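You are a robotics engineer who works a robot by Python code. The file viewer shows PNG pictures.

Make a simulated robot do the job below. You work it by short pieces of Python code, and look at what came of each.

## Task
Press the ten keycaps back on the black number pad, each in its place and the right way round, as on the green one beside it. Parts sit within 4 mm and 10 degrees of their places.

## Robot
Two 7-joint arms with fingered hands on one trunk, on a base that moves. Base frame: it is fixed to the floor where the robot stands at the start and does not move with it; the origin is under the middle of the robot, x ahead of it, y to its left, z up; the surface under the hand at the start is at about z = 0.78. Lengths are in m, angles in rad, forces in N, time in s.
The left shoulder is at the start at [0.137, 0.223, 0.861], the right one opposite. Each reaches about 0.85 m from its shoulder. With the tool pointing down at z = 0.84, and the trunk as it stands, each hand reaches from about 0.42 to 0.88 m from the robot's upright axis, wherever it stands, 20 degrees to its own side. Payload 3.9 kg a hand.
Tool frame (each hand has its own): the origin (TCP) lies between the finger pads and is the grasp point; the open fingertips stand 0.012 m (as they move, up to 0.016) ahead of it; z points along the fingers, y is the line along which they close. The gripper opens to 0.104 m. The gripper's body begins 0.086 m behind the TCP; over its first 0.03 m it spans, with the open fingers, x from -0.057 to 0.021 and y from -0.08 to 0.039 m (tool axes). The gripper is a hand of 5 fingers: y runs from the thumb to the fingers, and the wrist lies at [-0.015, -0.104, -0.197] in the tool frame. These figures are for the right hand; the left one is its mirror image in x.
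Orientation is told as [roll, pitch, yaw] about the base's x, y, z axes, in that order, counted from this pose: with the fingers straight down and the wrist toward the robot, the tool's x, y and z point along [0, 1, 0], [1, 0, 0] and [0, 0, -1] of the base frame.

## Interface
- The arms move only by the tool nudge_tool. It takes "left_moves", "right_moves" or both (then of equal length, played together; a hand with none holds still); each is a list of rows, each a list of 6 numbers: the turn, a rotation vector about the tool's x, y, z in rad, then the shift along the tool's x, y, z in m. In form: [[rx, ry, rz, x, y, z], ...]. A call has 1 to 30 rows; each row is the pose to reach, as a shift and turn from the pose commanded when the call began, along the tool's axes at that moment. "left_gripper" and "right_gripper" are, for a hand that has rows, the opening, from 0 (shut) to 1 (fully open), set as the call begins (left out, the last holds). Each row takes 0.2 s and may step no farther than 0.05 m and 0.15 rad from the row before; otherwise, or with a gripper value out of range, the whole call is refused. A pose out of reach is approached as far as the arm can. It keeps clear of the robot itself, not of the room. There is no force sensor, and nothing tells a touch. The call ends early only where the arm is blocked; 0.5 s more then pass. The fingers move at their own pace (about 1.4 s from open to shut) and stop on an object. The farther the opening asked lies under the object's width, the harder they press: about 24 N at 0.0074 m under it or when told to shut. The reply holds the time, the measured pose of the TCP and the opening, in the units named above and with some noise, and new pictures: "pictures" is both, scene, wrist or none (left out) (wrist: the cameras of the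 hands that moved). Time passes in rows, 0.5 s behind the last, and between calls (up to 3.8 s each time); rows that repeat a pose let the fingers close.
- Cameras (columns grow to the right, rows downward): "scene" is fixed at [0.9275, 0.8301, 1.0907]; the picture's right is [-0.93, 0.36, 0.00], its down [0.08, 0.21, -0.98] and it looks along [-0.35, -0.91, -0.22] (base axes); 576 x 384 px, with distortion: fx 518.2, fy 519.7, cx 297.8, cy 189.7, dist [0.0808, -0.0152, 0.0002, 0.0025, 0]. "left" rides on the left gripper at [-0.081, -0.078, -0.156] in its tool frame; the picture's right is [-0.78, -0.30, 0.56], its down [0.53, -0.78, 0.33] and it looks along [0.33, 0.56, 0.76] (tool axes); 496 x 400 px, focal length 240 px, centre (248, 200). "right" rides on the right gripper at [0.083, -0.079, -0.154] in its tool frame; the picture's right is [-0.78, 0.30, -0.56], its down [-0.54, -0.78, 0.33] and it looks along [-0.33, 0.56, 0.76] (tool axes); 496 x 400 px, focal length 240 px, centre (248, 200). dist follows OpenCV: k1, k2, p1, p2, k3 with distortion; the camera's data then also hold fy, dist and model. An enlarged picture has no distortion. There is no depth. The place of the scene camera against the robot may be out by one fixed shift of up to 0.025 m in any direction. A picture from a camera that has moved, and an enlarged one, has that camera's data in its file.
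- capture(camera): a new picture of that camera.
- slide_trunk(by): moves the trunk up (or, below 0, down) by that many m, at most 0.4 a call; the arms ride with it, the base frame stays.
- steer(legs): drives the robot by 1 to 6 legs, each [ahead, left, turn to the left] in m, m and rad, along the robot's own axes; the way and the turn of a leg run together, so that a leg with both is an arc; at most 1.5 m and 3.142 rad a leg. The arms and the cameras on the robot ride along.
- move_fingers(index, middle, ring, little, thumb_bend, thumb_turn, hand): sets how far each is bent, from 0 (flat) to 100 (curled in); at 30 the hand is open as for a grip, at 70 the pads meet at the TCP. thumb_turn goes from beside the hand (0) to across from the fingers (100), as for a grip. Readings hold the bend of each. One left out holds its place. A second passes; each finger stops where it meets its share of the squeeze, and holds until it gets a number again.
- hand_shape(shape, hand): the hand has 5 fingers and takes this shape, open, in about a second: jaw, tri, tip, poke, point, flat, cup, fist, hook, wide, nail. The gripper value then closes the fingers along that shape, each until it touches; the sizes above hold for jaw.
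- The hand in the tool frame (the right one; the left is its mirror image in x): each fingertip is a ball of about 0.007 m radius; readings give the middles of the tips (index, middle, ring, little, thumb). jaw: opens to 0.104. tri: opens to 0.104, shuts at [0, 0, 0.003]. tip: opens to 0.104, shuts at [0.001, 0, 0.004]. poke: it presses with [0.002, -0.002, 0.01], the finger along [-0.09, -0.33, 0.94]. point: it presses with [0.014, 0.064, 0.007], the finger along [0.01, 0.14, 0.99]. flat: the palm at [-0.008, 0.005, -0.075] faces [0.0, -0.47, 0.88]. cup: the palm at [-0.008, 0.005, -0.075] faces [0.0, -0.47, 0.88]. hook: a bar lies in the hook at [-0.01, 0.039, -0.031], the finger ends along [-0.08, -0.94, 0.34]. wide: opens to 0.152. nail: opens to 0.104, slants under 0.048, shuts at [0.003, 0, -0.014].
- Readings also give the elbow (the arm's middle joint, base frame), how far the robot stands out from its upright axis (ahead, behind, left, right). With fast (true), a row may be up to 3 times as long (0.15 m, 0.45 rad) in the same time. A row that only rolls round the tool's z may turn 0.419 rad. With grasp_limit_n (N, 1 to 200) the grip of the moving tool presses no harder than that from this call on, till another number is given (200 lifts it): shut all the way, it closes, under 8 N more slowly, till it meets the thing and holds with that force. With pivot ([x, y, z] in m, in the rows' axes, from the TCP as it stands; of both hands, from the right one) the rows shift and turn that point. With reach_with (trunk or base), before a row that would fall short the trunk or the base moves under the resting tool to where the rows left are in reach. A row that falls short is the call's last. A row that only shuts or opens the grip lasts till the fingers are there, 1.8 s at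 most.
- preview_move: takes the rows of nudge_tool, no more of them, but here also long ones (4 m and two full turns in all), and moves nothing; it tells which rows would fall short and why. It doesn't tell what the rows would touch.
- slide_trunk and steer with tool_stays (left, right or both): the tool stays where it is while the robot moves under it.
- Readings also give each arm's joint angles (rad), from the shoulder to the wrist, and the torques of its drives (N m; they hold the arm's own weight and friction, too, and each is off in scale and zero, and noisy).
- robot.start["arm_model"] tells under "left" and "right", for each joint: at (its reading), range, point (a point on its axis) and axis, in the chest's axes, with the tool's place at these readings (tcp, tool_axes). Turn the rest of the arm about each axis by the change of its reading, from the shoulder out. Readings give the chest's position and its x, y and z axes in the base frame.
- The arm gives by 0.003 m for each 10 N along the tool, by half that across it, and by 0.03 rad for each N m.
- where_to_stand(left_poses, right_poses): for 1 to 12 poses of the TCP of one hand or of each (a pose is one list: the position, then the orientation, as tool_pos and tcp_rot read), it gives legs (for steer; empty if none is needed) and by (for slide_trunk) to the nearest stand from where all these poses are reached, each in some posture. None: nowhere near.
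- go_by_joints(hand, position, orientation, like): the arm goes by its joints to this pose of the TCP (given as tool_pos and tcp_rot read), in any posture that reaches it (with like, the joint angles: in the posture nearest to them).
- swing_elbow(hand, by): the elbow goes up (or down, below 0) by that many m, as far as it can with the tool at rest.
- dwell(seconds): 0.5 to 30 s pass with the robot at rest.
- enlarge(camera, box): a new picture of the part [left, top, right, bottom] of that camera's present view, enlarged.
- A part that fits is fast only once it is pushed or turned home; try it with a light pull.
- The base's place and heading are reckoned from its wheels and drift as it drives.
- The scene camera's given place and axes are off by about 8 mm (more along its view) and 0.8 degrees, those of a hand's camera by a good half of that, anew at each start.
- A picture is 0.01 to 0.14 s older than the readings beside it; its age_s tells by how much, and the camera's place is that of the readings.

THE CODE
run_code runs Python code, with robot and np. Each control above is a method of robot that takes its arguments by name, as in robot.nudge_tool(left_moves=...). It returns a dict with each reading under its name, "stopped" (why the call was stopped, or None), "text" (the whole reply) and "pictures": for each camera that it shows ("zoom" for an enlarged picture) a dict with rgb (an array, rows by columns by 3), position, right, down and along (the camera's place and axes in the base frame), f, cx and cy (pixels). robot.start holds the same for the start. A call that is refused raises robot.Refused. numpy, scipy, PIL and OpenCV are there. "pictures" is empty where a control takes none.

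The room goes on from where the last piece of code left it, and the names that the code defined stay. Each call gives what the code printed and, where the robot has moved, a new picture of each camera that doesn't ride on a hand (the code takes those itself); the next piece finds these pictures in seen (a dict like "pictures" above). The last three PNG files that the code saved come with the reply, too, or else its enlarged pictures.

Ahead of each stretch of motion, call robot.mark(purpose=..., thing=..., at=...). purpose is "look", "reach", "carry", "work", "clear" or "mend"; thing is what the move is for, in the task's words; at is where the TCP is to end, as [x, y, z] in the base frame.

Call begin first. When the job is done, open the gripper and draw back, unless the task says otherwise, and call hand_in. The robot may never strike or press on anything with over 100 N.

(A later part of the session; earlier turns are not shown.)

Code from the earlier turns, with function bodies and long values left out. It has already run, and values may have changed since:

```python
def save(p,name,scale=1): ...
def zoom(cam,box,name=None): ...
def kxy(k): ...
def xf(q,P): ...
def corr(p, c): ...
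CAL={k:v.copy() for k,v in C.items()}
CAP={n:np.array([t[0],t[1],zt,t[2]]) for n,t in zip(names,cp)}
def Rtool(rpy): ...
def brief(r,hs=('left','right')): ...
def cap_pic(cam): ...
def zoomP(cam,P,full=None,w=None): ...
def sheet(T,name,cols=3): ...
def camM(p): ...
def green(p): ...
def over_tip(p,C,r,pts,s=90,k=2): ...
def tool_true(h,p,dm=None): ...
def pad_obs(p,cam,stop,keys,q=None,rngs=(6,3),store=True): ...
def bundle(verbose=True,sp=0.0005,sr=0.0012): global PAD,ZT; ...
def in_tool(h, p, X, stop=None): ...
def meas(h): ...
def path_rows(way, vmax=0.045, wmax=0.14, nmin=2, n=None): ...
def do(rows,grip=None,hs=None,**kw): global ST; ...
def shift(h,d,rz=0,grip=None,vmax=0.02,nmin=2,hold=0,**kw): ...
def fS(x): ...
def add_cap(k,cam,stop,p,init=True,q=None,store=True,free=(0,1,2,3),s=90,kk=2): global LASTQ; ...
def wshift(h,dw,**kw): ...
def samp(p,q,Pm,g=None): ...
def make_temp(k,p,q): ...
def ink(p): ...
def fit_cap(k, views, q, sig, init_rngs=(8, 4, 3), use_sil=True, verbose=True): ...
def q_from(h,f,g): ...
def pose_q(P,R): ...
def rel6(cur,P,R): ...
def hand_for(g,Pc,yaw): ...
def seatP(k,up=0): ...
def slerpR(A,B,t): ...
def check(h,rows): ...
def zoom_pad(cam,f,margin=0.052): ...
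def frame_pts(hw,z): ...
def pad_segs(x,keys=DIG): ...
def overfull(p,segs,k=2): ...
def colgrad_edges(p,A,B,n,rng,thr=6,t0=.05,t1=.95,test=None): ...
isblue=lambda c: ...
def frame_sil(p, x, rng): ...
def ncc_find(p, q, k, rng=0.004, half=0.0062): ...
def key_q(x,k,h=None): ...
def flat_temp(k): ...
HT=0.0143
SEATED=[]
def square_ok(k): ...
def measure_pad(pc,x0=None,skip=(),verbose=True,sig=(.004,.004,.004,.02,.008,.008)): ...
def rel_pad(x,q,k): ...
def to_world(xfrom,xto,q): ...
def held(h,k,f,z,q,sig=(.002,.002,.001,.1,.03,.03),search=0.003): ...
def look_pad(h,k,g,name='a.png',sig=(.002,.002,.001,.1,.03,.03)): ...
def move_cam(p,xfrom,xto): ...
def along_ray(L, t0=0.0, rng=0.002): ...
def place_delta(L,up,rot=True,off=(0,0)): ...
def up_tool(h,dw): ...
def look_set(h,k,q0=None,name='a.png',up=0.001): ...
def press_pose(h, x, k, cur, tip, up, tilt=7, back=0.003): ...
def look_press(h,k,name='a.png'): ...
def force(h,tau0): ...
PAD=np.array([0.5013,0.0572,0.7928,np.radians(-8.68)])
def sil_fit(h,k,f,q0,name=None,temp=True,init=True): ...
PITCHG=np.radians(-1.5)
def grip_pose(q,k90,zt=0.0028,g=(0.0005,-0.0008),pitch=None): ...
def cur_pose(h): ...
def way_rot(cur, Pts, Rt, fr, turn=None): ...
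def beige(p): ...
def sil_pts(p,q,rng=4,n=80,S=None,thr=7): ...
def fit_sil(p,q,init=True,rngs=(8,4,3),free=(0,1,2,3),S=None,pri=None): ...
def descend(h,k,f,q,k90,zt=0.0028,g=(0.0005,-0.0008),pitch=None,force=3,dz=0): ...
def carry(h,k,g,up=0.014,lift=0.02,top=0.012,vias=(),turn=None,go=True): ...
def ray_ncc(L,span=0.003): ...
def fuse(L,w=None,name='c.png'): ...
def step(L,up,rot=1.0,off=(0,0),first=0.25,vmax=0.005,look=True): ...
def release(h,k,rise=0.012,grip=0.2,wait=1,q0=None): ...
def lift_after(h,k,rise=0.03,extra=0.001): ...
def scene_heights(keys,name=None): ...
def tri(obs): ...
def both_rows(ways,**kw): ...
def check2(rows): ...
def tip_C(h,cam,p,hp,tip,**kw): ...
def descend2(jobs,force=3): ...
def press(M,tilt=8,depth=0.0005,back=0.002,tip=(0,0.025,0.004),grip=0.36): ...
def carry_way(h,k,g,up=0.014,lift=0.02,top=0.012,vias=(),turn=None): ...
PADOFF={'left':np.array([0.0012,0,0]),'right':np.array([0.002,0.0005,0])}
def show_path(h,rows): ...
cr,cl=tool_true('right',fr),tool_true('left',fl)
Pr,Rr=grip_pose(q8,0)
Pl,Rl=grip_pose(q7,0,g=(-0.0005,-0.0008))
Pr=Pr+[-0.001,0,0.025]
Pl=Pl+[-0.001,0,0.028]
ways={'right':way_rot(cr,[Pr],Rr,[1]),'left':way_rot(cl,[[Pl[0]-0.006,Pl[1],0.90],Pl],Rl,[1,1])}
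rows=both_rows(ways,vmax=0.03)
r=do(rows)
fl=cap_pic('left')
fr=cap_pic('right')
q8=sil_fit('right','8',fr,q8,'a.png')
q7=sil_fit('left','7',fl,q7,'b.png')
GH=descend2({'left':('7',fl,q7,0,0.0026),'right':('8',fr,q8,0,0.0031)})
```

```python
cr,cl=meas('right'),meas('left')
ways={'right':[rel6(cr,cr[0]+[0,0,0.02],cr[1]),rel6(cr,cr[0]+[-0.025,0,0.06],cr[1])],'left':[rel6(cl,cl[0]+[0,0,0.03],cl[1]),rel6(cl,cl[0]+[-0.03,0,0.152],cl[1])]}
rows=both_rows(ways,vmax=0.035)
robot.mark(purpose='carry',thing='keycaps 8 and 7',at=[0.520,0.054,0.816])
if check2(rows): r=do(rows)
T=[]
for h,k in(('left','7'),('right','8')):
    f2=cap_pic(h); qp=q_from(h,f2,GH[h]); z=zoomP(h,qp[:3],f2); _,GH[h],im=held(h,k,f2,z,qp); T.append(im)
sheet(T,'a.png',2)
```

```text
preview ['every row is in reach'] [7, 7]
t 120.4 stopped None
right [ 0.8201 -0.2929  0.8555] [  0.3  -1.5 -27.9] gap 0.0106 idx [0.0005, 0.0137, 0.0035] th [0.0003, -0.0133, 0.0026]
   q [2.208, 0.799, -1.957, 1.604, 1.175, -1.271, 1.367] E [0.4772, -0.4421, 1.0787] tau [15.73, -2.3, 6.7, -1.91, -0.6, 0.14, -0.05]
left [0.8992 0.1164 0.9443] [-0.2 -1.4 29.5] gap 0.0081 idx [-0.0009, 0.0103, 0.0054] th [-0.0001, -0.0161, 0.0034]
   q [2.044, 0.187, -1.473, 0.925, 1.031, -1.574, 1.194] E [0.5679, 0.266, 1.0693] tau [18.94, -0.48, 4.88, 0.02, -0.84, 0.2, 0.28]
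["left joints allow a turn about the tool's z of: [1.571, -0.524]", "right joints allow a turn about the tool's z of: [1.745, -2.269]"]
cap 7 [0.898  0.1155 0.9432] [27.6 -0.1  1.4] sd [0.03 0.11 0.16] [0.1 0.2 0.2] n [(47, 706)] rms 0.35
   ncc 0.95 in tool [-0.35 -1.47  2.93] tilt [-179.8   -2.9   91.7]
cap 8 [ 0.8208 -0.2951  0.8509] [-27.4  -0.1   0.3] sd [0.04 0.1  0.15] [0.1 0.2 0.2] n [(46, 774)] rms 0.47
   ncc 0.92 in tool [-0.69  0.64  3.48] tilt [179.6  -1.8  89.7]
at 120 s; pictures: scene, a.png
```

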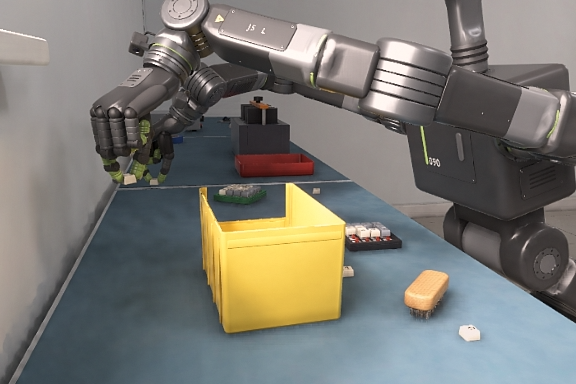

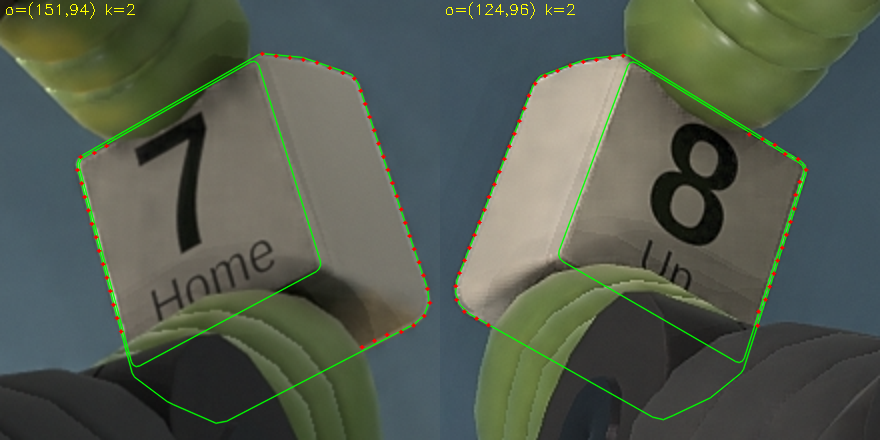

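```python
r=robot.steer(legs=[[-0.127,0,0]]); ST=r; print(r['robot x, y, heading'],r['stopped'])
PADOFF['right']=np.array([0.002,0.0005,0])
wr,Pt=carry_way('right','8',GH['right'],up=0.016,lift=0); rows=path_rows(wr,vmax=0.042); show_path('right',rows)
robot.mark(purpose='carry',thing='keycap 8',at=(Pt-[0,0,0.010]).round(3).tolist())
if check('right',rows):
    r=do({'right':rows}); L=fuse(look_pad('right','8',GH['right']))
```

```text
[0.0413, -0.0015, 0.004] None
right [(0.689, -0.288, 0.854), (0.662, -0.233, 0.864), (0.629, -0.165, 0.869), (0.594, -0.093, 0.866), (0.556, -0.016, 0.853), (0.528, 0.043, 0.836), (0.521, 0.056, 0.827)]
preview: every row is in reach 13
t 126.1 stopped None
right [0.5198 0.0544 0.8284] [ 0.3 -1.7 -9.2] gap 0.0106 idx [0.0005, 0.0137, 0.0035] th [0.0003, -0.0133, 0.0026]
   q [2.187, 0.096, -1.803, 1.902, 1.22, -1.525, 1.995] E [0.4304, -0.2361, 1.1068] tau [14.31, 2.27, 6.01, -1.9, -0.64, -0.39, 0.0]
["right joints allow a turn about the tool's z of: [1.571, -4.363]"]
pad [0.5026 0.0576 0.7944] [-8.83 -0.17  0.28] sd [0.04 0.06 0.13] {'-': 0.09, '+': 0.14, '=': 0.04, '.': 0.04, '2': 0.38} sq 19 frame [14, 17]
cap 8 [0.5221 0.0536 0.8244] [-8.6 -0.2  0.3] sd [0.06 0.08 0.14] [0.1 0.2 0.2] n [(48, 819)] rms 0.47
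   ncc 0.9 in tool [-0.51  0.64  3.42] tilt [179.5  -1.9  89.5]
>> cap vs seat (mm) [ 0.72 -1.09 15.85] yaw,tilt [ 0.2 -0.  -0. ]
digit: ray shift mm -1.0 ncc 0.93 seen 0.77 -> vs seat [ 0.3  -0.7  16.67]
ray shift mm -0.69 n 76 med 0.26 -> vs seat [ 0.43 -0.82 16.42]
== fused [ 0.33 -0.74 16.6 ] [ 0.2 -0.  -0. ] in tool [-0.2  0.3  2.7]
at 126 s; pictures: scene, a.png
```

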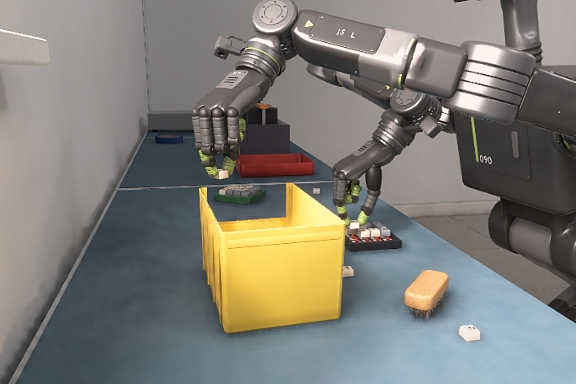

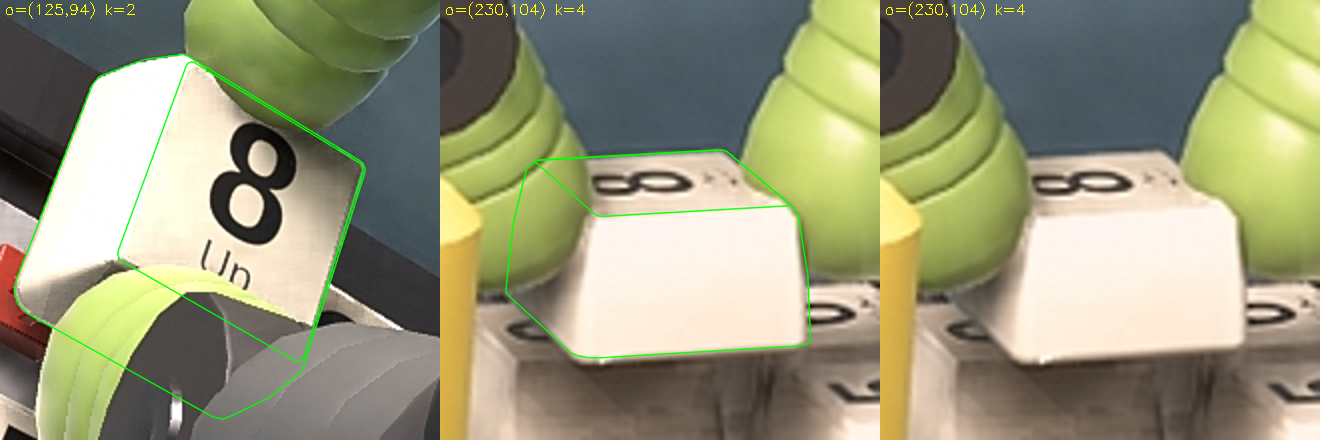

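```python
L=step(L,0.0064,rot=0,first=0.2,vmax=0.004,off=(-0.0001,0))
```

```text
t 127.4 stopped None
right [0.5205 0.0563 0.8172] [ 0.3 -1.7 -9.2] gap 0.0098 idx [0.0005, 0.0137, 0.0035] th [0.0014, -0.0136, 0.0024]
   q [2.168, 0.087, -1.817, 1.902, 1.197, -1.52, 2.009] E [0.434, -0.234, 1.0982] tau [13.59, 2.63, 5.49, -1.56, -0.64, -0.35, 0.01]
["right joints allow a turn about the tool's z of: [1.571, -4.363]"]
pad [0.5009 0.0574 0.7929] [-8.8  -0.08  0.29] sd [0.04 0.07 0.13] {'-': 0.12, '+': 0.12, '=': 0.03, '.': 0.05, '2': 0.39} sq 20 frame [16, 21]
cap 8 [0.5211 0.0546 0.8121] [-10.4  -0.1  -0.5] sd [0.06 0.07 0.13] [0.1 0.2 0.2] n [(47, 815)] rms 0.5
   ncc 0.87 in tool [-0.43  0.94  4.07] tilt [179.4  -1.1  91.3]
>> cap vs seat (mm) [1.24 0.28 5.  ] yaw,tilt [-1.6  0.  -0.8]
digit: ray shift mm -1.5 ncc 0.88 seen 0.85 -> vs seat [0.6  0.86 6.23]
ray shift mm -1.23 n 77 med 0.47 -> vs seat [0.72 0.76 6.02]
== fused [0.64 0.83 6.17] [-1.6  0.  -0.8] in tool [0.1 0.4 2.9]
at 127 s; pictures: scene, a.png
```

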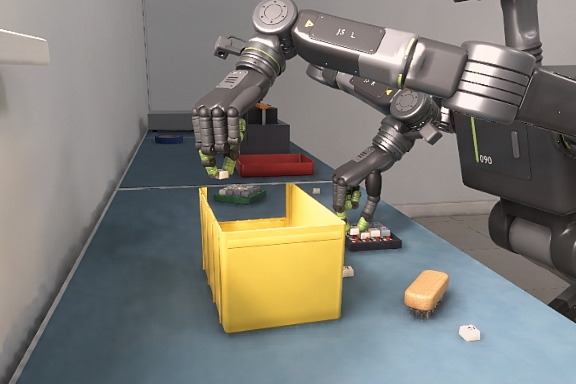

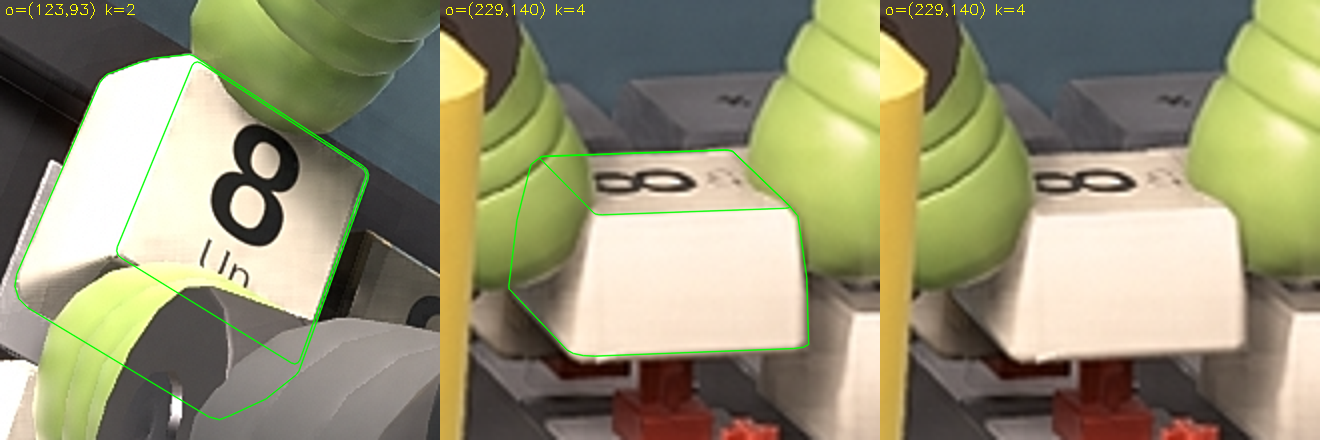

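```python
L=step(L,0.0061,rot=0,first=0.5,vmax=0.003,off=(0,0.0001))
```

```text
t 128.2 stopped None
right [0.5201 0.056  0.8171] [ 0.3 -1.7 -9.2] gap 0.0098 idx [0.0005, 0.0137, 0.0035] th [0.0014, -0.0136, 0.0024]
   q [2.168, 0.089, -1.817, 1.902, 1.197, -1.52, 2.011] E [0.434, -0.234, 1.0982] tau [14.24, 2.14, 5.83, -1.45, -0.54, -0.45, 0.03]
["right joints allow a turn about the tool's z of: [1.571, -4.363]"]
pad [0.5007 0.0574 0.793 ] [-8.82 -0.01  0.37] sd [0.05 0.07 0.13] {'-': 0.11, '+': 0.15, '=': 0.05, '.': 0.03, '2': 0.38} sq 20 frame [14, 21]
cap 8 [0.5206 0.0543 0.812 ] [-10.   -0.1  -0.3] sd [0.06 0.08 0.14] [0.1 0.2 0.2] n [(50, 813)] rms 0.49
   ncc 0.87 in tool [-0.5   0.95  4.08] tilt [179.4  -1.2  90.9]
>> cap vs seat (mm) [ 0.97 -0.1   4.8 ] yaw,tilt [-1.2 -0.1 -0.7]
digit: ray shift mm -1.6 ncc 0.9 seen 0.84 -> vs seat [0.29 0.52 6.11]
ray shift mm -1.3 n 78 med 0.47 -> vs seat [0.42 0.41 5.86]
== fused [0.33 0.49 6.03] [-1.2 -0.1 -0.7] in tool [0.1 0.3 2.8]
at 128 s; pictures: scene, a.png
```

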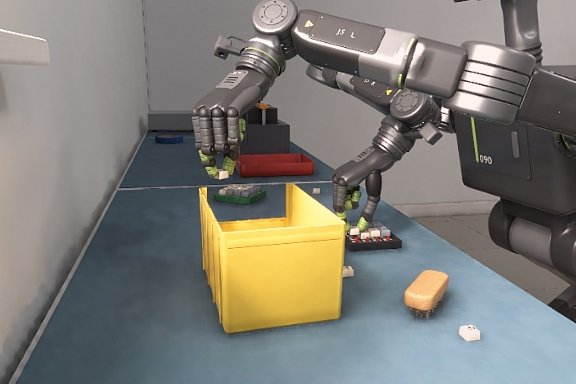

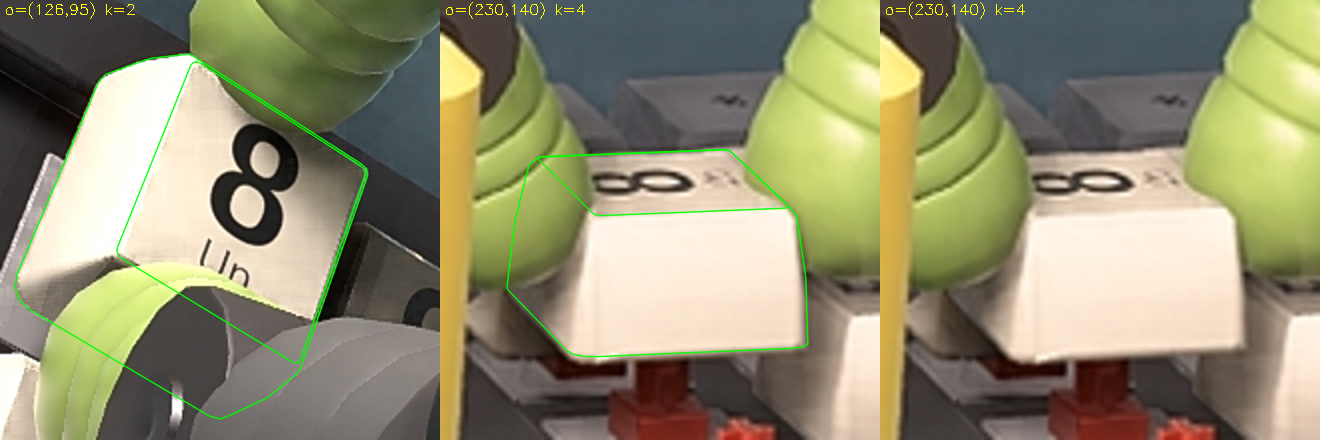

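```python
L=step(L,0.0058,rot=0,first=0.5,vmax=0.003,off=(-0.0003,-0.0001))
if np.linalg.norm(L['d'][:2]-[-0.0001,-0.0001])<0.00045:
    robot.mark(purpose='work',thing='keycap 8',at=meas('right')[0].round(3).tolist())
    r=do({'right':np.zeros((1,6))},{'right':0.19}); M=look_set('right','8',name='b.png'); _=ray_ncc(M)
```

```text
t 128.9 stopped None
right [0.5205 0.0561 0.8172] [ 0.3 -1.7 -9.2] gap 0.0098 idx [0.0005, 0.0137, 0.0035] th [-0.0004, -0.0134, 0.0035]
   q [2.168, 0.089, -1.817, 1.906, 1.197, -1.522, 2.012] E [0.434, -0.234, 1.0982] tau [14.28, 2.38, 5.75, -1.26, -0.52, -0.46, 0.03]
["right joints allow a turn about the tool's z of: [1.571, -4.363]"]
pad [0.5028 0.0588 0.7941] [-8.79 -0.03  0.23] sd [0.05 0.07 0.13] {'-': 0.15, '+': 0.19, '=': 0.07, '.': 0.03, '2': 0.37} sq 20 frame [16, 21]
cap 8 [0.522  0.0554 0.8131] [-9.7 -0.1 -0.6] sd [0.07 0.08 0.15] [0.1 0.2 0.2] n [(48, 817)] rms 0.49
   ncc 0.86 in tool [-0.56  0.99  4.13] tilt [179.4  -1.2  90.7]
>> cap vs seat (mm) [ 0.39 -0.47  4.8 ] yaw,tilt [-0.9 -0.1 -0.8]
digit: ray shift mm -1.7 ncc 0.88 seen 0.84 -> vs seat [-0.33  0.19  6.19]
ray shift mm -1.39 n 77 med 0.28 -> vs seat [-0.2   0.07  5.93]
== fused [-0.29  0.15  6.11] [-0.9 -0.1 -0.8] in tool [0.1 0.4 2.8]
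t 130.1 stopped None
right [0.52   0.0558 0.8173] [ 0.3 -1.7 -9.2] gap 0.02 idx [-0.0002, 0.0179, 0.0044] th [0.0013, -0.0192, 0.0031]
   q [2.168, 0.089, -1.815, 1.908, 1.197, -1.522, 2.012] E [0.434, -0.234, 1.0982] tau [14.0, 1.72, 5.79, -1.87, -0.57, -0.29, 0.03]
["right joints allow a turn about the tool's z of: [1.571, -4.363]"]
pad [0.503  0.0588 0.7941] [-8.76 -0.05  0.19] sd [0.04 0.06 0.13] {'-': 0.11, '+': 0.15, '=': 0.03, '.': 0.04, '2': 0.39} sq 20 frame [18, 18]
cap 8 [0.5218 0.0556 0.8086] [-9.7  0.2 -0.1] sd [0.06 0.07 0.13] [0.1 0.2 0.2] n [(63, 863)] rms 0.28
>> ncc 0.97 cap vs seat (mm) [ 0.   -0.26  0.29] yaw,tilt [-0.9  0.2 -0.3]
digit: ray shift mm -1.2 ncc 0.88 seen 1.0 -> vs seat [-0.5   0.19  1.28]
at 130 s; pictures: scene, a.png, b.png
```

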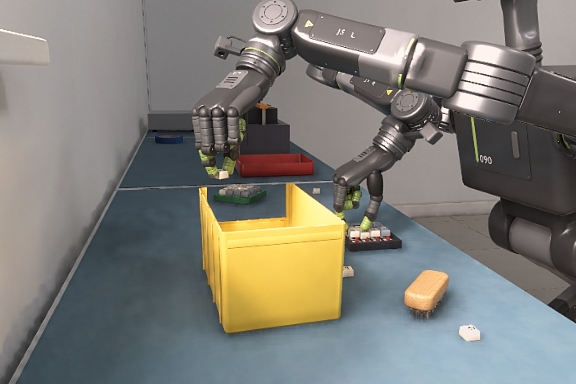

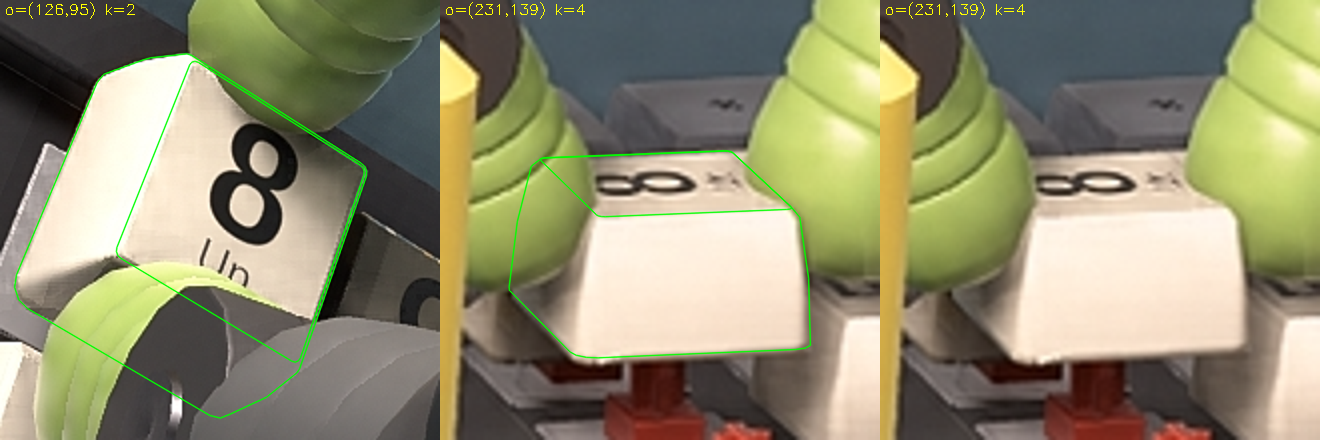

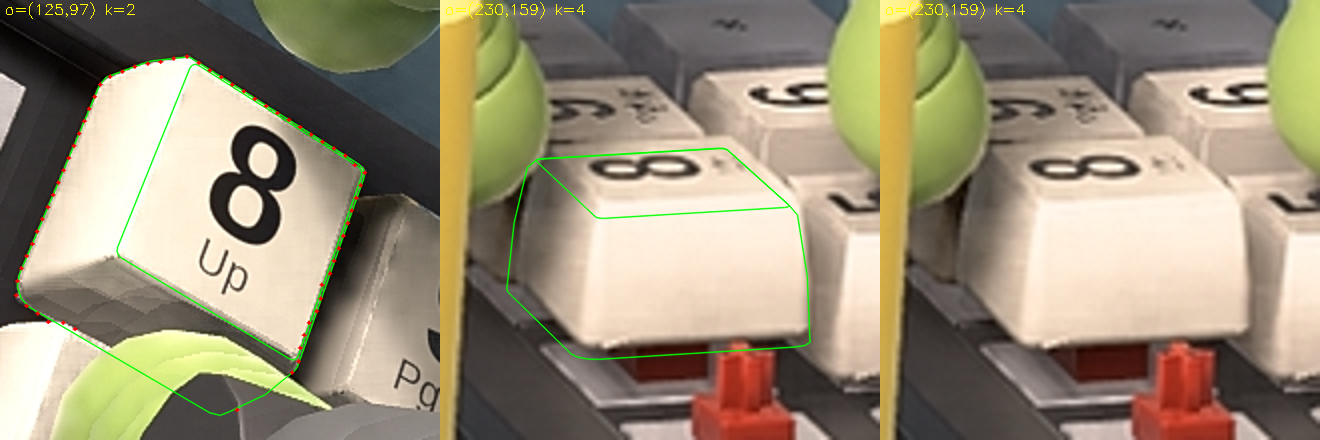

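```python
def rise_then_press(M,**kw):
    h,k=M['h'],M['k']; P,R=tool_true(h,M['f']); need=xf(M['x'],kxy(k)+[0,0,HT])[2]+0.0036+0.013-P[2]
    if need>0.002:
        wshift(h,[0,0,need],vmax=0.005,nmin=2); f=cap_pic(h); M=dict(M,f=f,x=measure_pad(corr(zoom_pad(h,f),CAL[h]),skip=(k,)))
    press(M,**kw)
rise_then_press(M)
```

```text
t 131.0 stopped None
right [0.5191 0.0538 0.8237] [ 0.3 -1.7 -9.2] gap 0.0186 idx [0.0007, 0.0171, 0.0042] th [0.0007, -0.0186, 0.0026]
   q [2.178, 0.096, -1.803, 1.908, 1.211, -1.529, 2.0] E [0.4296, -0.2368, 1.102] tau [14.66, 2.4, 5.73, -2.04, -0.67, -0.34, 0.0]
["right joints allow a turn about the tool's z of: [1.571, -4.363]"]
pad [0.5024 0.0589 0.793 ] [-8.77  0.03  0.22] sd [0.05 0.06 0.14] {'-': 0.08, '+': 0.19, '=': 0.06, '.': 0.03, '9': 0.27, '2': 0.37} sq 19 frame [22, 15]
t 133.4 stopped None
right [0.4946 0.0588 0.8181] [ 0.1  7.7 -9.2] gap 0.0386 idx [0.0001, 0.0252, 0.0029] th [-0.0004, -0.0275, 0.0033]
   q [2.138, 0.108, -1.754, 1.873, 1.344, -1.511, 1.937] E [0.4324, -0.2396, 1.0935] tau [12.71, 1.65, 5.0, -1.36, -0.21, 0.0, -0.04]
["right joints allow a turn about the tool's z of: [1.571, -4.189]"]
pad [0.5017 0.0596 0.7948] [-8.74 -0.01  0.07] sd [0.06 0.08 0.18] {'5': 0.28, '6': 0.21, '2': 0.33} sq 18 frame [15, 4]
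index ball vs seat [-0.9  0.2  3.6] force [-1.   1.1 -3.9]
at 133 s; pictures: scene, b.png
```

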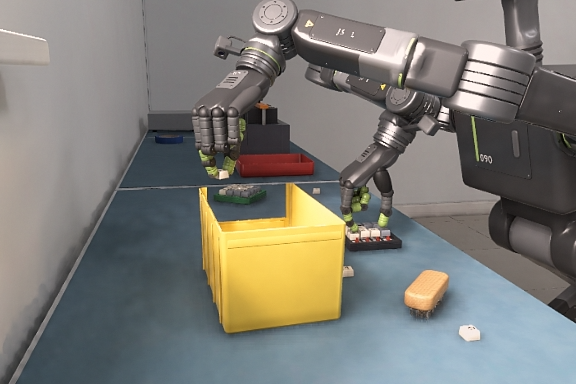

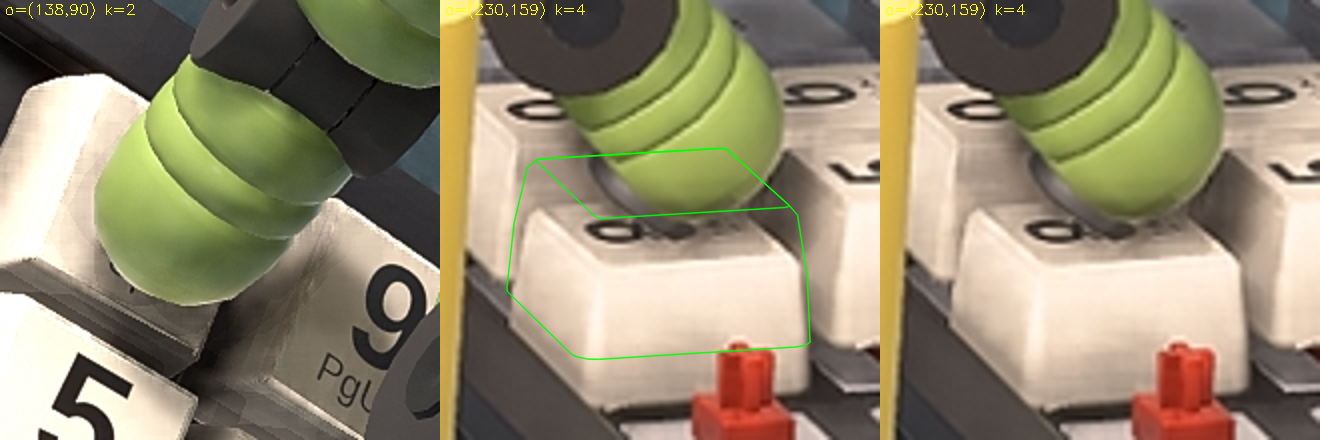

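```python
SEATED.append('8'); cr=cur_pose('right'); Pg,Rg=grip_pose(CAP['1'],0); Ph=Pg+[0,0,0.026]
wr=way_rot(cr,[cr[0]+[0,-0.003,0.025],[0.485,-0.13,0.868],Ph+[0.003,0.015,0.012],Ph],Rg,[0,.45,.96,1])
rr=np.vstack([np.r_[0,0,0,up_tool('right',[0,0,-0.001])],path_rows(wr)])
wl,Pt=carry_way('left','7',GH['left'],up=0.016,lift=0,top=0.02,vias=[[0.605,0.095,0.935]]); rl=path_rows(wl,vmax=0.04)
dly=max(0,len(rr)+1-len(rl)); rl=np.vstack([np.zeros((dly,6)),rl]); n=len(rl); rr=np.vstack([rr]+[rr[-1:]]*(n-len(rr)))
rows={'right':rr,'left':rl}; show_path('right',rr); show_path('left',rl); check2(rows)
Pb,Rb=Rtool([0,0,0])[0]*0+seatP('1',0.016),Rtool([0,PITCHG,PAD[3]])
back=[rel6(cr,Pg,Rg),rel6(cr,Pg+[0,0,.03],Rg)]+[rel6(cr,Pg+(Pb-Pg)*t+[0,0,0.04*np.sin(np.pi*t)+0.02*(1-t)],slerpR(Rg,Rb,t)) for t in np.linspace(.1,1,10)]
check('right',np.vstack([rr[::2],back]))
```

```text
right [(0.495, 0.059, 0.817), (0.495, 0.057, 0.838), (0.495, 0.021, 0.856), (0.492, -0.061, 0.866), (0.483, -0.139, 0.868), (0.464, -0.209, 0.862), (0.441, -0.276, 0.848), (0.425, -0.326, 0.83), (0.423, -0.339, 0.82)]
left [(0.772, 0.116, 0.943), (0.772, 0.116, 0.943), (0.772, 0.116, 0.943), (0.772, 0.116, 0.943), (0.736, 0.112, 0.942), (0.658, 0.104, 0.939), (0.598, 0.093, 0.933), (0.554, 0.081, 0.871), (0.528, 0.074, 0.829)]
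preview ['every row is in reach'] [18, 18]
preview: every row is in reach 21
at 133 s; pictures: scene
```

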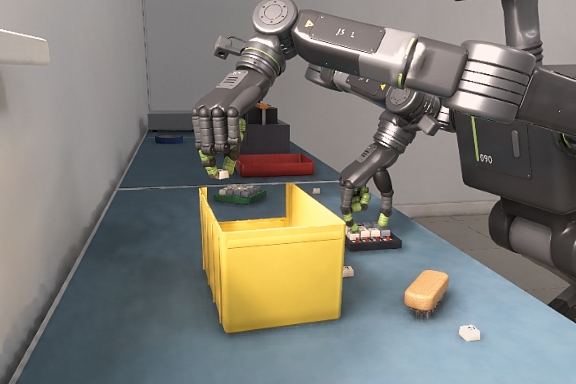

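```python
robot.mark(purpose='carry',thing='keycap 7',at=(Pt-[0,0,0.015]).round(3).tolist())
r=do(rows,{'right':0.31})
scene_heights('56928')
L=fuse(look_pad('left','7',GH['left']))
fr=cap_pic('right'); q1=sil_fit('right','1',fr,CAP['1'],'b.png')
```

```text
t 138.3 stopped None
right [ 0.4232 -0.3386  0.8196] [ 0.2 -1.1 66.9] gap 0.0313 idx [-0.0004, 0.0233, 0.0037] th [0.0003, -0.0235, 0.0028]
   q [2.019, 1.663, -1.679, 2.094, 2.066, -1.171, -0.812] E [0.1112, -0.5506, 0.9908] tau [4.72, -2.63, 6.25, -0.13, 0.4, 0.61, 0.04]
left [0.5255 0.0719 0.8256] [-0.2 -2.8 -7. ] gap 0.007 idx [-0.0009, 0.0103, 0.0054] th [-0.0004, -0.0155, 0.0026]
   q [1.829, 0.649, -1.484, 2.222, 0.941, -1.546, 1.436] E [0.3934, 0.4064, 0.9953] tau [13.53, -0.13, 6.59, 0.32, -0.96, 0.1, 0.33]
["left joints allow a turn about the tool's z of: [4.189, -1.745]", "right joints allow a turn about the tool's z of: [1.222, -2.793]"]
{'5': 'dz -0.1 dx -0.6 (0.05)', '6': 'dz 2.4 dx -0.8 (-0.06)', '9': 'dz -2.0 dx 0.8 (0.20)', '2': 'dz 0.0 dx -0.2 (0.94)', '8': 'dz 2.4 dx 0.8 (0.22)'}
pad [0.5041 0.0565 0.7925] [-8.48  0.21 -0.08] sd [0.03 0.05 0.11] {'/': 0.03, '*': 0.13, '-': 0.05, '+': 0.04, '=': 0.05, '.': 0.07, '5': 0.2, '6': 0.33, '2': 0.31} sq 14 frame [25, 29, 21]
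cap 7 [0.526  0.0717 0.8223] [-8.3  0.4 -1.1] sd [0.12 0.1  0.21] [0.1 0.2 0.2] n [(44, 747)] rms 0.34
   ncc 0.8 in tool [-0.58 -1.5   3.53] tilt [-179.5   -1.8   91.1]
>> cap vs seat (mm) [ 0.39 -0.7  15.42] yaw,tilt [ 0.2  0.2 -1.1]
digit: ray shift mm -0.8 ncc 0.82 seen 0.78 -> vs seat [ 0.07 -1.04 16.07]
ray shift mm -0.41 n 74 med 0.23 -> vs seat [ 0.23 -0.87 15.75]
== fused [ 0.12 -0.99 15.98] [ 0.2  0.2 -1.1] in tool [-0.9 -1.8  3. ]
cap 1 [ 0.4203 -0.339   0.7903] 66.8 n 93 e 0.02 in tool [ 1.4 -2.6 27.8]
at 138 s; pictures: scene, a.png, b.png
```

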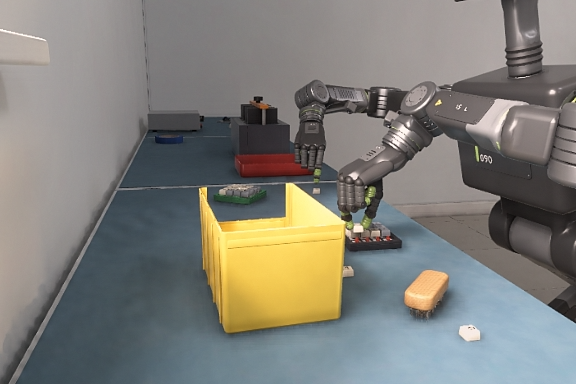

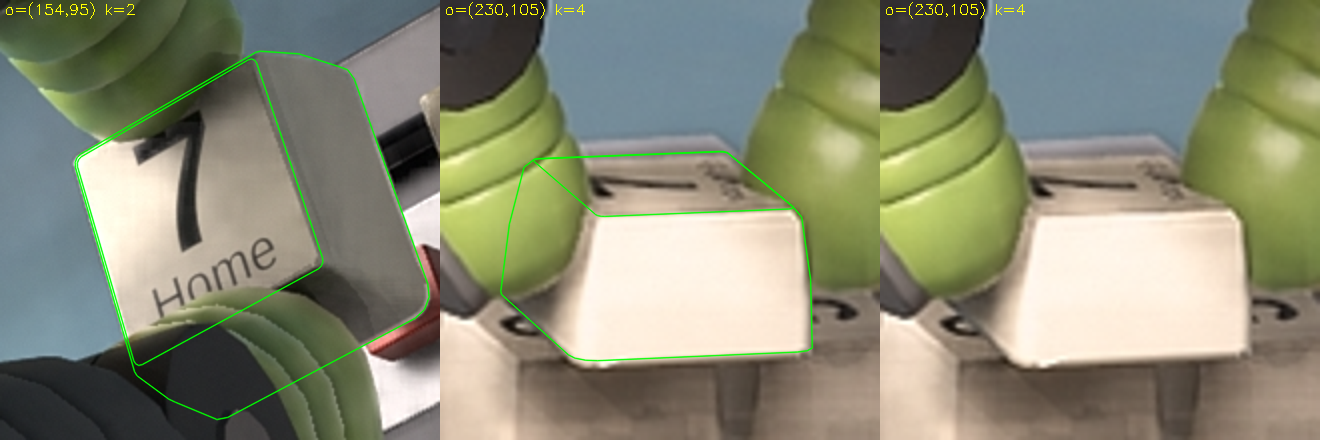

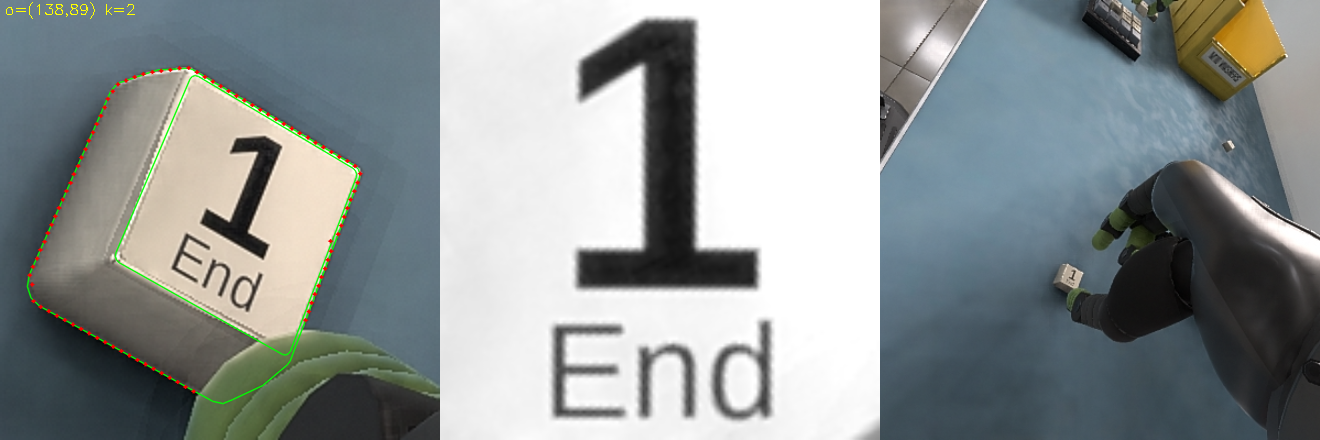

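```python
L=step(L,0.0048,rot=0.7,first=0.2,vmax=0.004,off=(-0.0001,0))
```

```text
t 139.5 stopped None
left [0.5245 0.0727 0.8149] [-0.4 -2.1 -7. ] gap 0.007 idx [-0.0009, 0.0103, 0.0054] th [-0.0004, -0.0155, 0.0026]
   q [1.805, 0.651, -1.494, 2.222, 0.922, -1.534, 1.442] E [0.3965, 0.4059, 0.9904] tau [13.13, -0.85, 6.64, 0.86, -1.05, -0.01, 0.35]
["left joints allow a turn about the tool's z of: [4.189, -1.745]"]
pad [0.5041 0.0568 0.7936] [-8.42  0.17 -0.04] sd [0.04 0.06 0.12] {'/': 0.08, '*': 0.13, '-': 0.08, '+': 0.03, '=': 0.05, '.': 0.08, '5': 0.19, '6': 0.32, '2': 0.29} sq 13 frame [25, 30, 24]
cap 7 [0.5248 0.0716 0.8122] [-8.   0.1 -0.2] sd [0.16 0.13 0.29] [0.1 0.3 0.2] n [(31, 731)] rms 0.38
   ncc 0.78 in tool [-0.68 -1.61  3.32] tilt [-179.5   -2.    91. ]
>> cap vs seat (mm) [-0.77 -1.28  4.27] yaw,tilt [ 0.4 -0.  -0.2]
digit: ray shift mm -0.4 ncc 0.85 seen 0.79 -> vs seat [-0.92 -1.45  4.6 ]
ray shift mm -0.06 n 66 med 0.25 -> vs seat [-0.79 -1.3   4.32]
== fused [-0.88 -1.4   4.52] [ 0.4 -0.  -0.2] in tool [-0.8 -1.7  3.1]
at 139 s; pictures: scene, a.png
```

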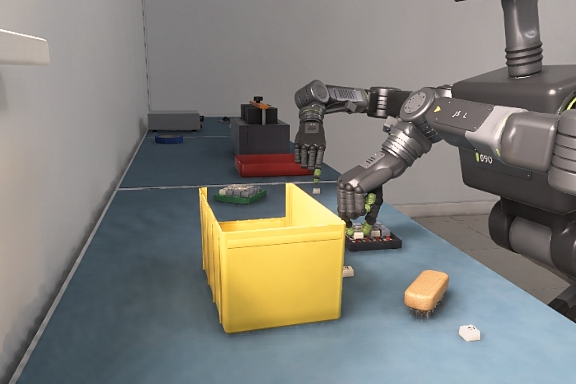

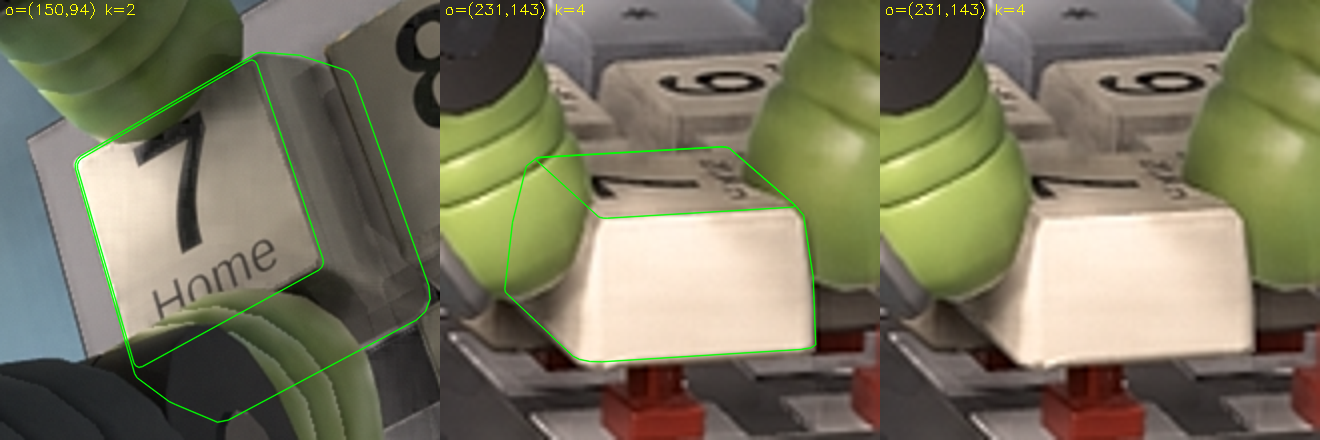

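```python
L=step(L,0.0035,rot=0,first=0.1,vmax=0.003,off=(0,-0.0001))
```

```text
t 140.1 stopped None
left [0.5251 0.076  0.8139] [-0.4 -2.2 -7.1] gap 0.007 idx [-0.0009, 0.0103, 0.0054] th [-0.0004, -0.0155, 0.0026]
   q [1.803, 0.658, -1.494, 2.22, 0.922, -1.531, 1.435] E [0.3919, 0.4079, 0.9872] tau [13.03, 0.29, 6.71, -0.15, -0.93, 0.15, 0.3]
["left joints allow a turn about the tool's z of: [4.189, -1.745]"]
pad [0.5024 0.0572 0.7931] [-8.43  0.14 -0.04] sd [0.04 0.06 0.13] {'/': 0.14, '*': 0.09, '-': 0.09, '+': 0.04, '=': 0.06, '.': 0.09, '5': 0.19, '6': 0.29, '2': 0.27, '8': 0.22} sq 14 frame [26, 30, 24]
cap 7 [0.5241 0.0741 0.8115] [-8.1 -0.1 -0.3] sd [0.12 0.1  0.22] [0.1 0.2 0.2] n [(45, 713)] rms 0.35
   ncc 0.78 in tool [-0.61 -1.53  3.48] tilt [-179.7   -1.9   91. ]
>> cap vs seat (mm) [-0.06  0.92  4.  ] yaw,tilt [ 0.3 -0.2 -0.3]
digit: ray shift mm -0.7 ncc 0.78 seen 0.79 -> vs seat [-0.34  0.63  4.57]
ray shift mm -0.4 n 71 med 0.26 -> vs seat [-0.22  0.75  4.33]
== fused [-0.17  0.81  4.23] [ 0.3 -0.2 -0.3] in tool [-0.7 -1.6  3.2]
at 140 s; pictures: scene, a.png
```

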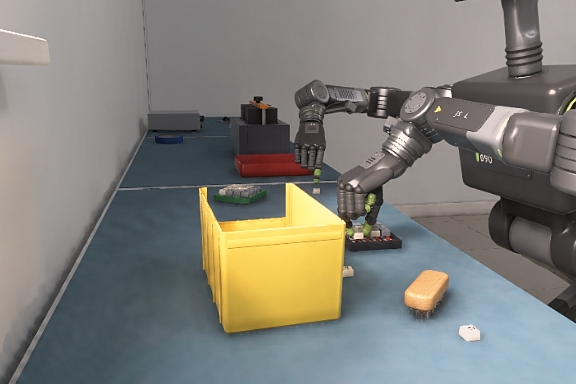

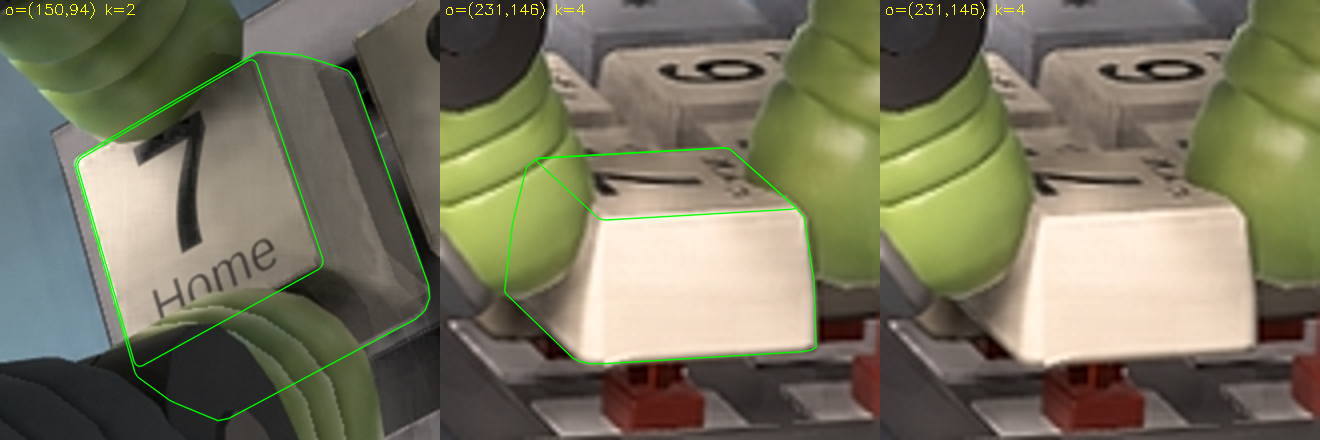

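```python
robot.mark(purpose='work',thing='keycap 7',at=[0.525,0.075,0.812])
L=step(L,0.002,rot=0,first=0.3,vmax=0.003,off=(0,0.0004))
```

```text
t 140.9 stopped None
left [0.5255 0.0735 0.8122] [-0.4 -2.2 -7.1] gap 0.007 idx [-0.0009, 0.0103, 0.0054] th [-0.0004, -0.0155, 0.0026]
   q [1.799, 0.656, -1.496, 2.22, 0.915, -1.529, 1.436] E [0.3963, 0.4068, 0.9908] tau [13.27, -0.74, 6.19, 0.22, -1.05, 0.02, 0.35]
["left joints allow a turn about the tool's z of: [4.189, -1.745]"]
pad [0.5035 0.0569 0.7917] [-8.45  0.06 -0.2 ] sd [0.04 0.05 0.11] {'/': 0.05, '*': 0.12, '-': 0.08, '+': 0.03, '=': 0.05, '.': 0.08, '5': 0.2, '6': 0.29, '2': 0.26, '8': 0.23} sq 14 frame [25, 29, 24]
cap 7 [0.5257 0.0738 0.8072] [-8.   0.4 -0.7] sd [0.16 0.13 0.28] [0.1 0.2 0.2] n [(41, 738)] rms 0.4
   ncc 0.79 in tool [-0.24 -1.21  4.28] tilt [-179.1   -1.7   90.9]
>> cap vs seat (mm) [0.48 0.86 1.01] yaw,tilt [ 0.4  0.4 -0.5]
digit: ray shift mm -1.5 ncc 0.83 seen 0.8 -> vs seat [-0.11  0.23  2.24]
ray shift mm -1.27 n 61 med 0.23 -> vs seat [-0.02  0.33  2.05]
== fused [-0.08  0.26  2.18] [ 0.4  0.4 -0.5] in tool [-0.8 -1.7  3.1]
at 141 s; pictures: scene, a.png
```

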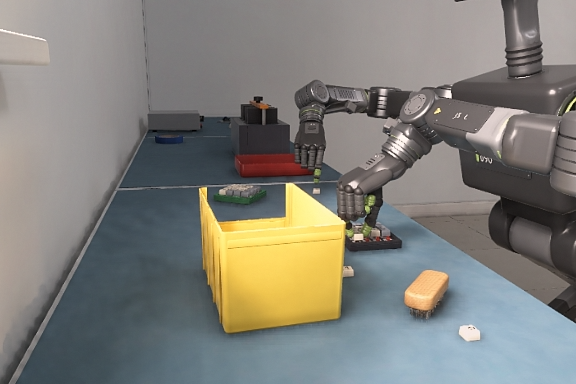

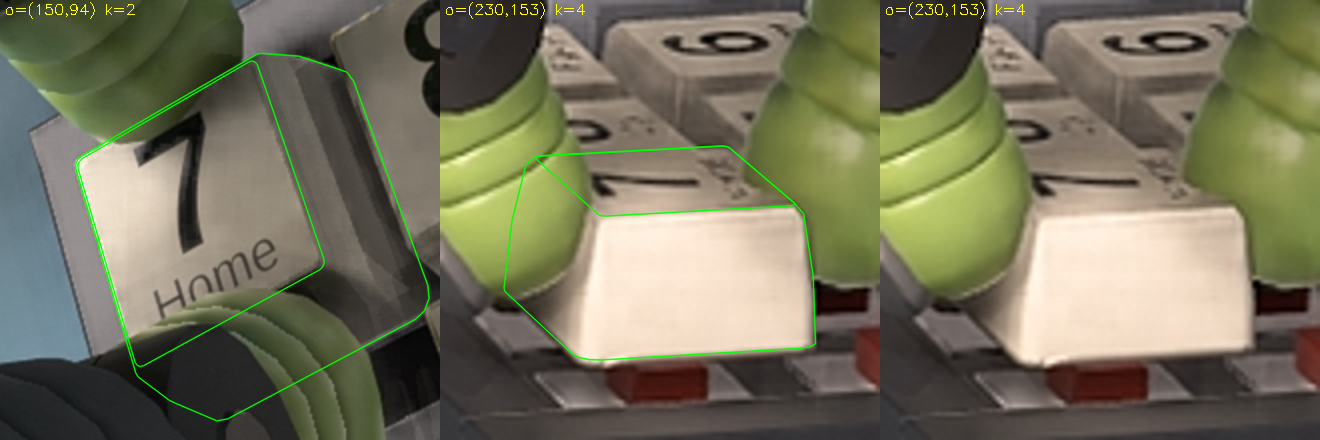

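```python
M=release('left','7',grip=0.19)
if np.abs(np.degrees(M['a'])).max()<4 and np.linalg.norm(M['d'][:2])<0.0012 and M['d'][2]<0.002: press(M)
```

```text
t 143.8 stopped None
left [0.5272 0.0754 0.8237] [-0.4 -2.2 -7.1] gap 0.0188 idx [0.0007, 0.0169, 0.004] th [-0.0006, -0.0171, 0.0026]
   q [1.817, 0.656, -1.475, 2.217, 0.948, -1.541, 1.426] E [0.3939, 0.4066, 0.9955] tau [13.07, -0.07, 6.92, 0.14, -0.93, 0.19, 0.25]
["left joints allow a turn about the tool's z of: [4.014, -1.745]"]
pad [0.5037 0.0566 0.7927] [-8.36  0.11 -0.05] sd [0.03 0.05 0.1 ] {'/': 0.03, '*': 0.08, '-': 0.03, '+': 0.02, '=': 0.06, '.': 0.08, '5': 0.23, '6': 0.32, '2': 0.29, '8': 0.21} sq 15 frame [30, 28, 22]
cap 7 [0.5255 0.0728 0.8078] [-8.6 -0.   0.1] sd [0.12 0.09 0.22] [0.1 0.3 0.2] n [(42, 711)] rms 0.28
>> ncc 0.69 cap vs seat (mm) [0.23 0.19 0.69] yaw,tilt [-0.2 -0.1  0.2]
digit: ray shift mm -0.7 ncc 0.87 seen 1.0 -> vs seat [-0.03 -0.09  1.27]
t 146.1 stopped None
left [0.5004 0.0755 0.8189] [ 0.1  7.4 -7. ] gap 0.0347 idx [0.0009, 0.0246, 0.0042] th [0.0004, -0.0262, 0.0024]
   q [1.845, 0.637, -1.463, 2.183, 1.143, -1.581, 1.403] E [0.398, 0.4024, 1.0014] tau [10.74, -0.39, 3.64, 0.55, -0.03, -0.3, 0.26]
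["left joints allow a turn about the tool's z of: [4.014, -2.269]"]
pad [0.5033 0.0565 0.7928] [-8.49  0.17 -0.  ] sd [0.04 0.05 0.13] {'/': 0.01, '*': 0.1, '-': 0.07, '+': 0.06, '=': 0.04, '.': 0.11, '5': 0.22, '6': 0.32, '9': 0.21, '2': 0.3} sq 16 frame [26, 27, 21]
index ball vs seat [-1.   0.6  4.3] force [-1.5  1.2 -7.7]
at 146 s; pictures: scene, a.png, b.png
```

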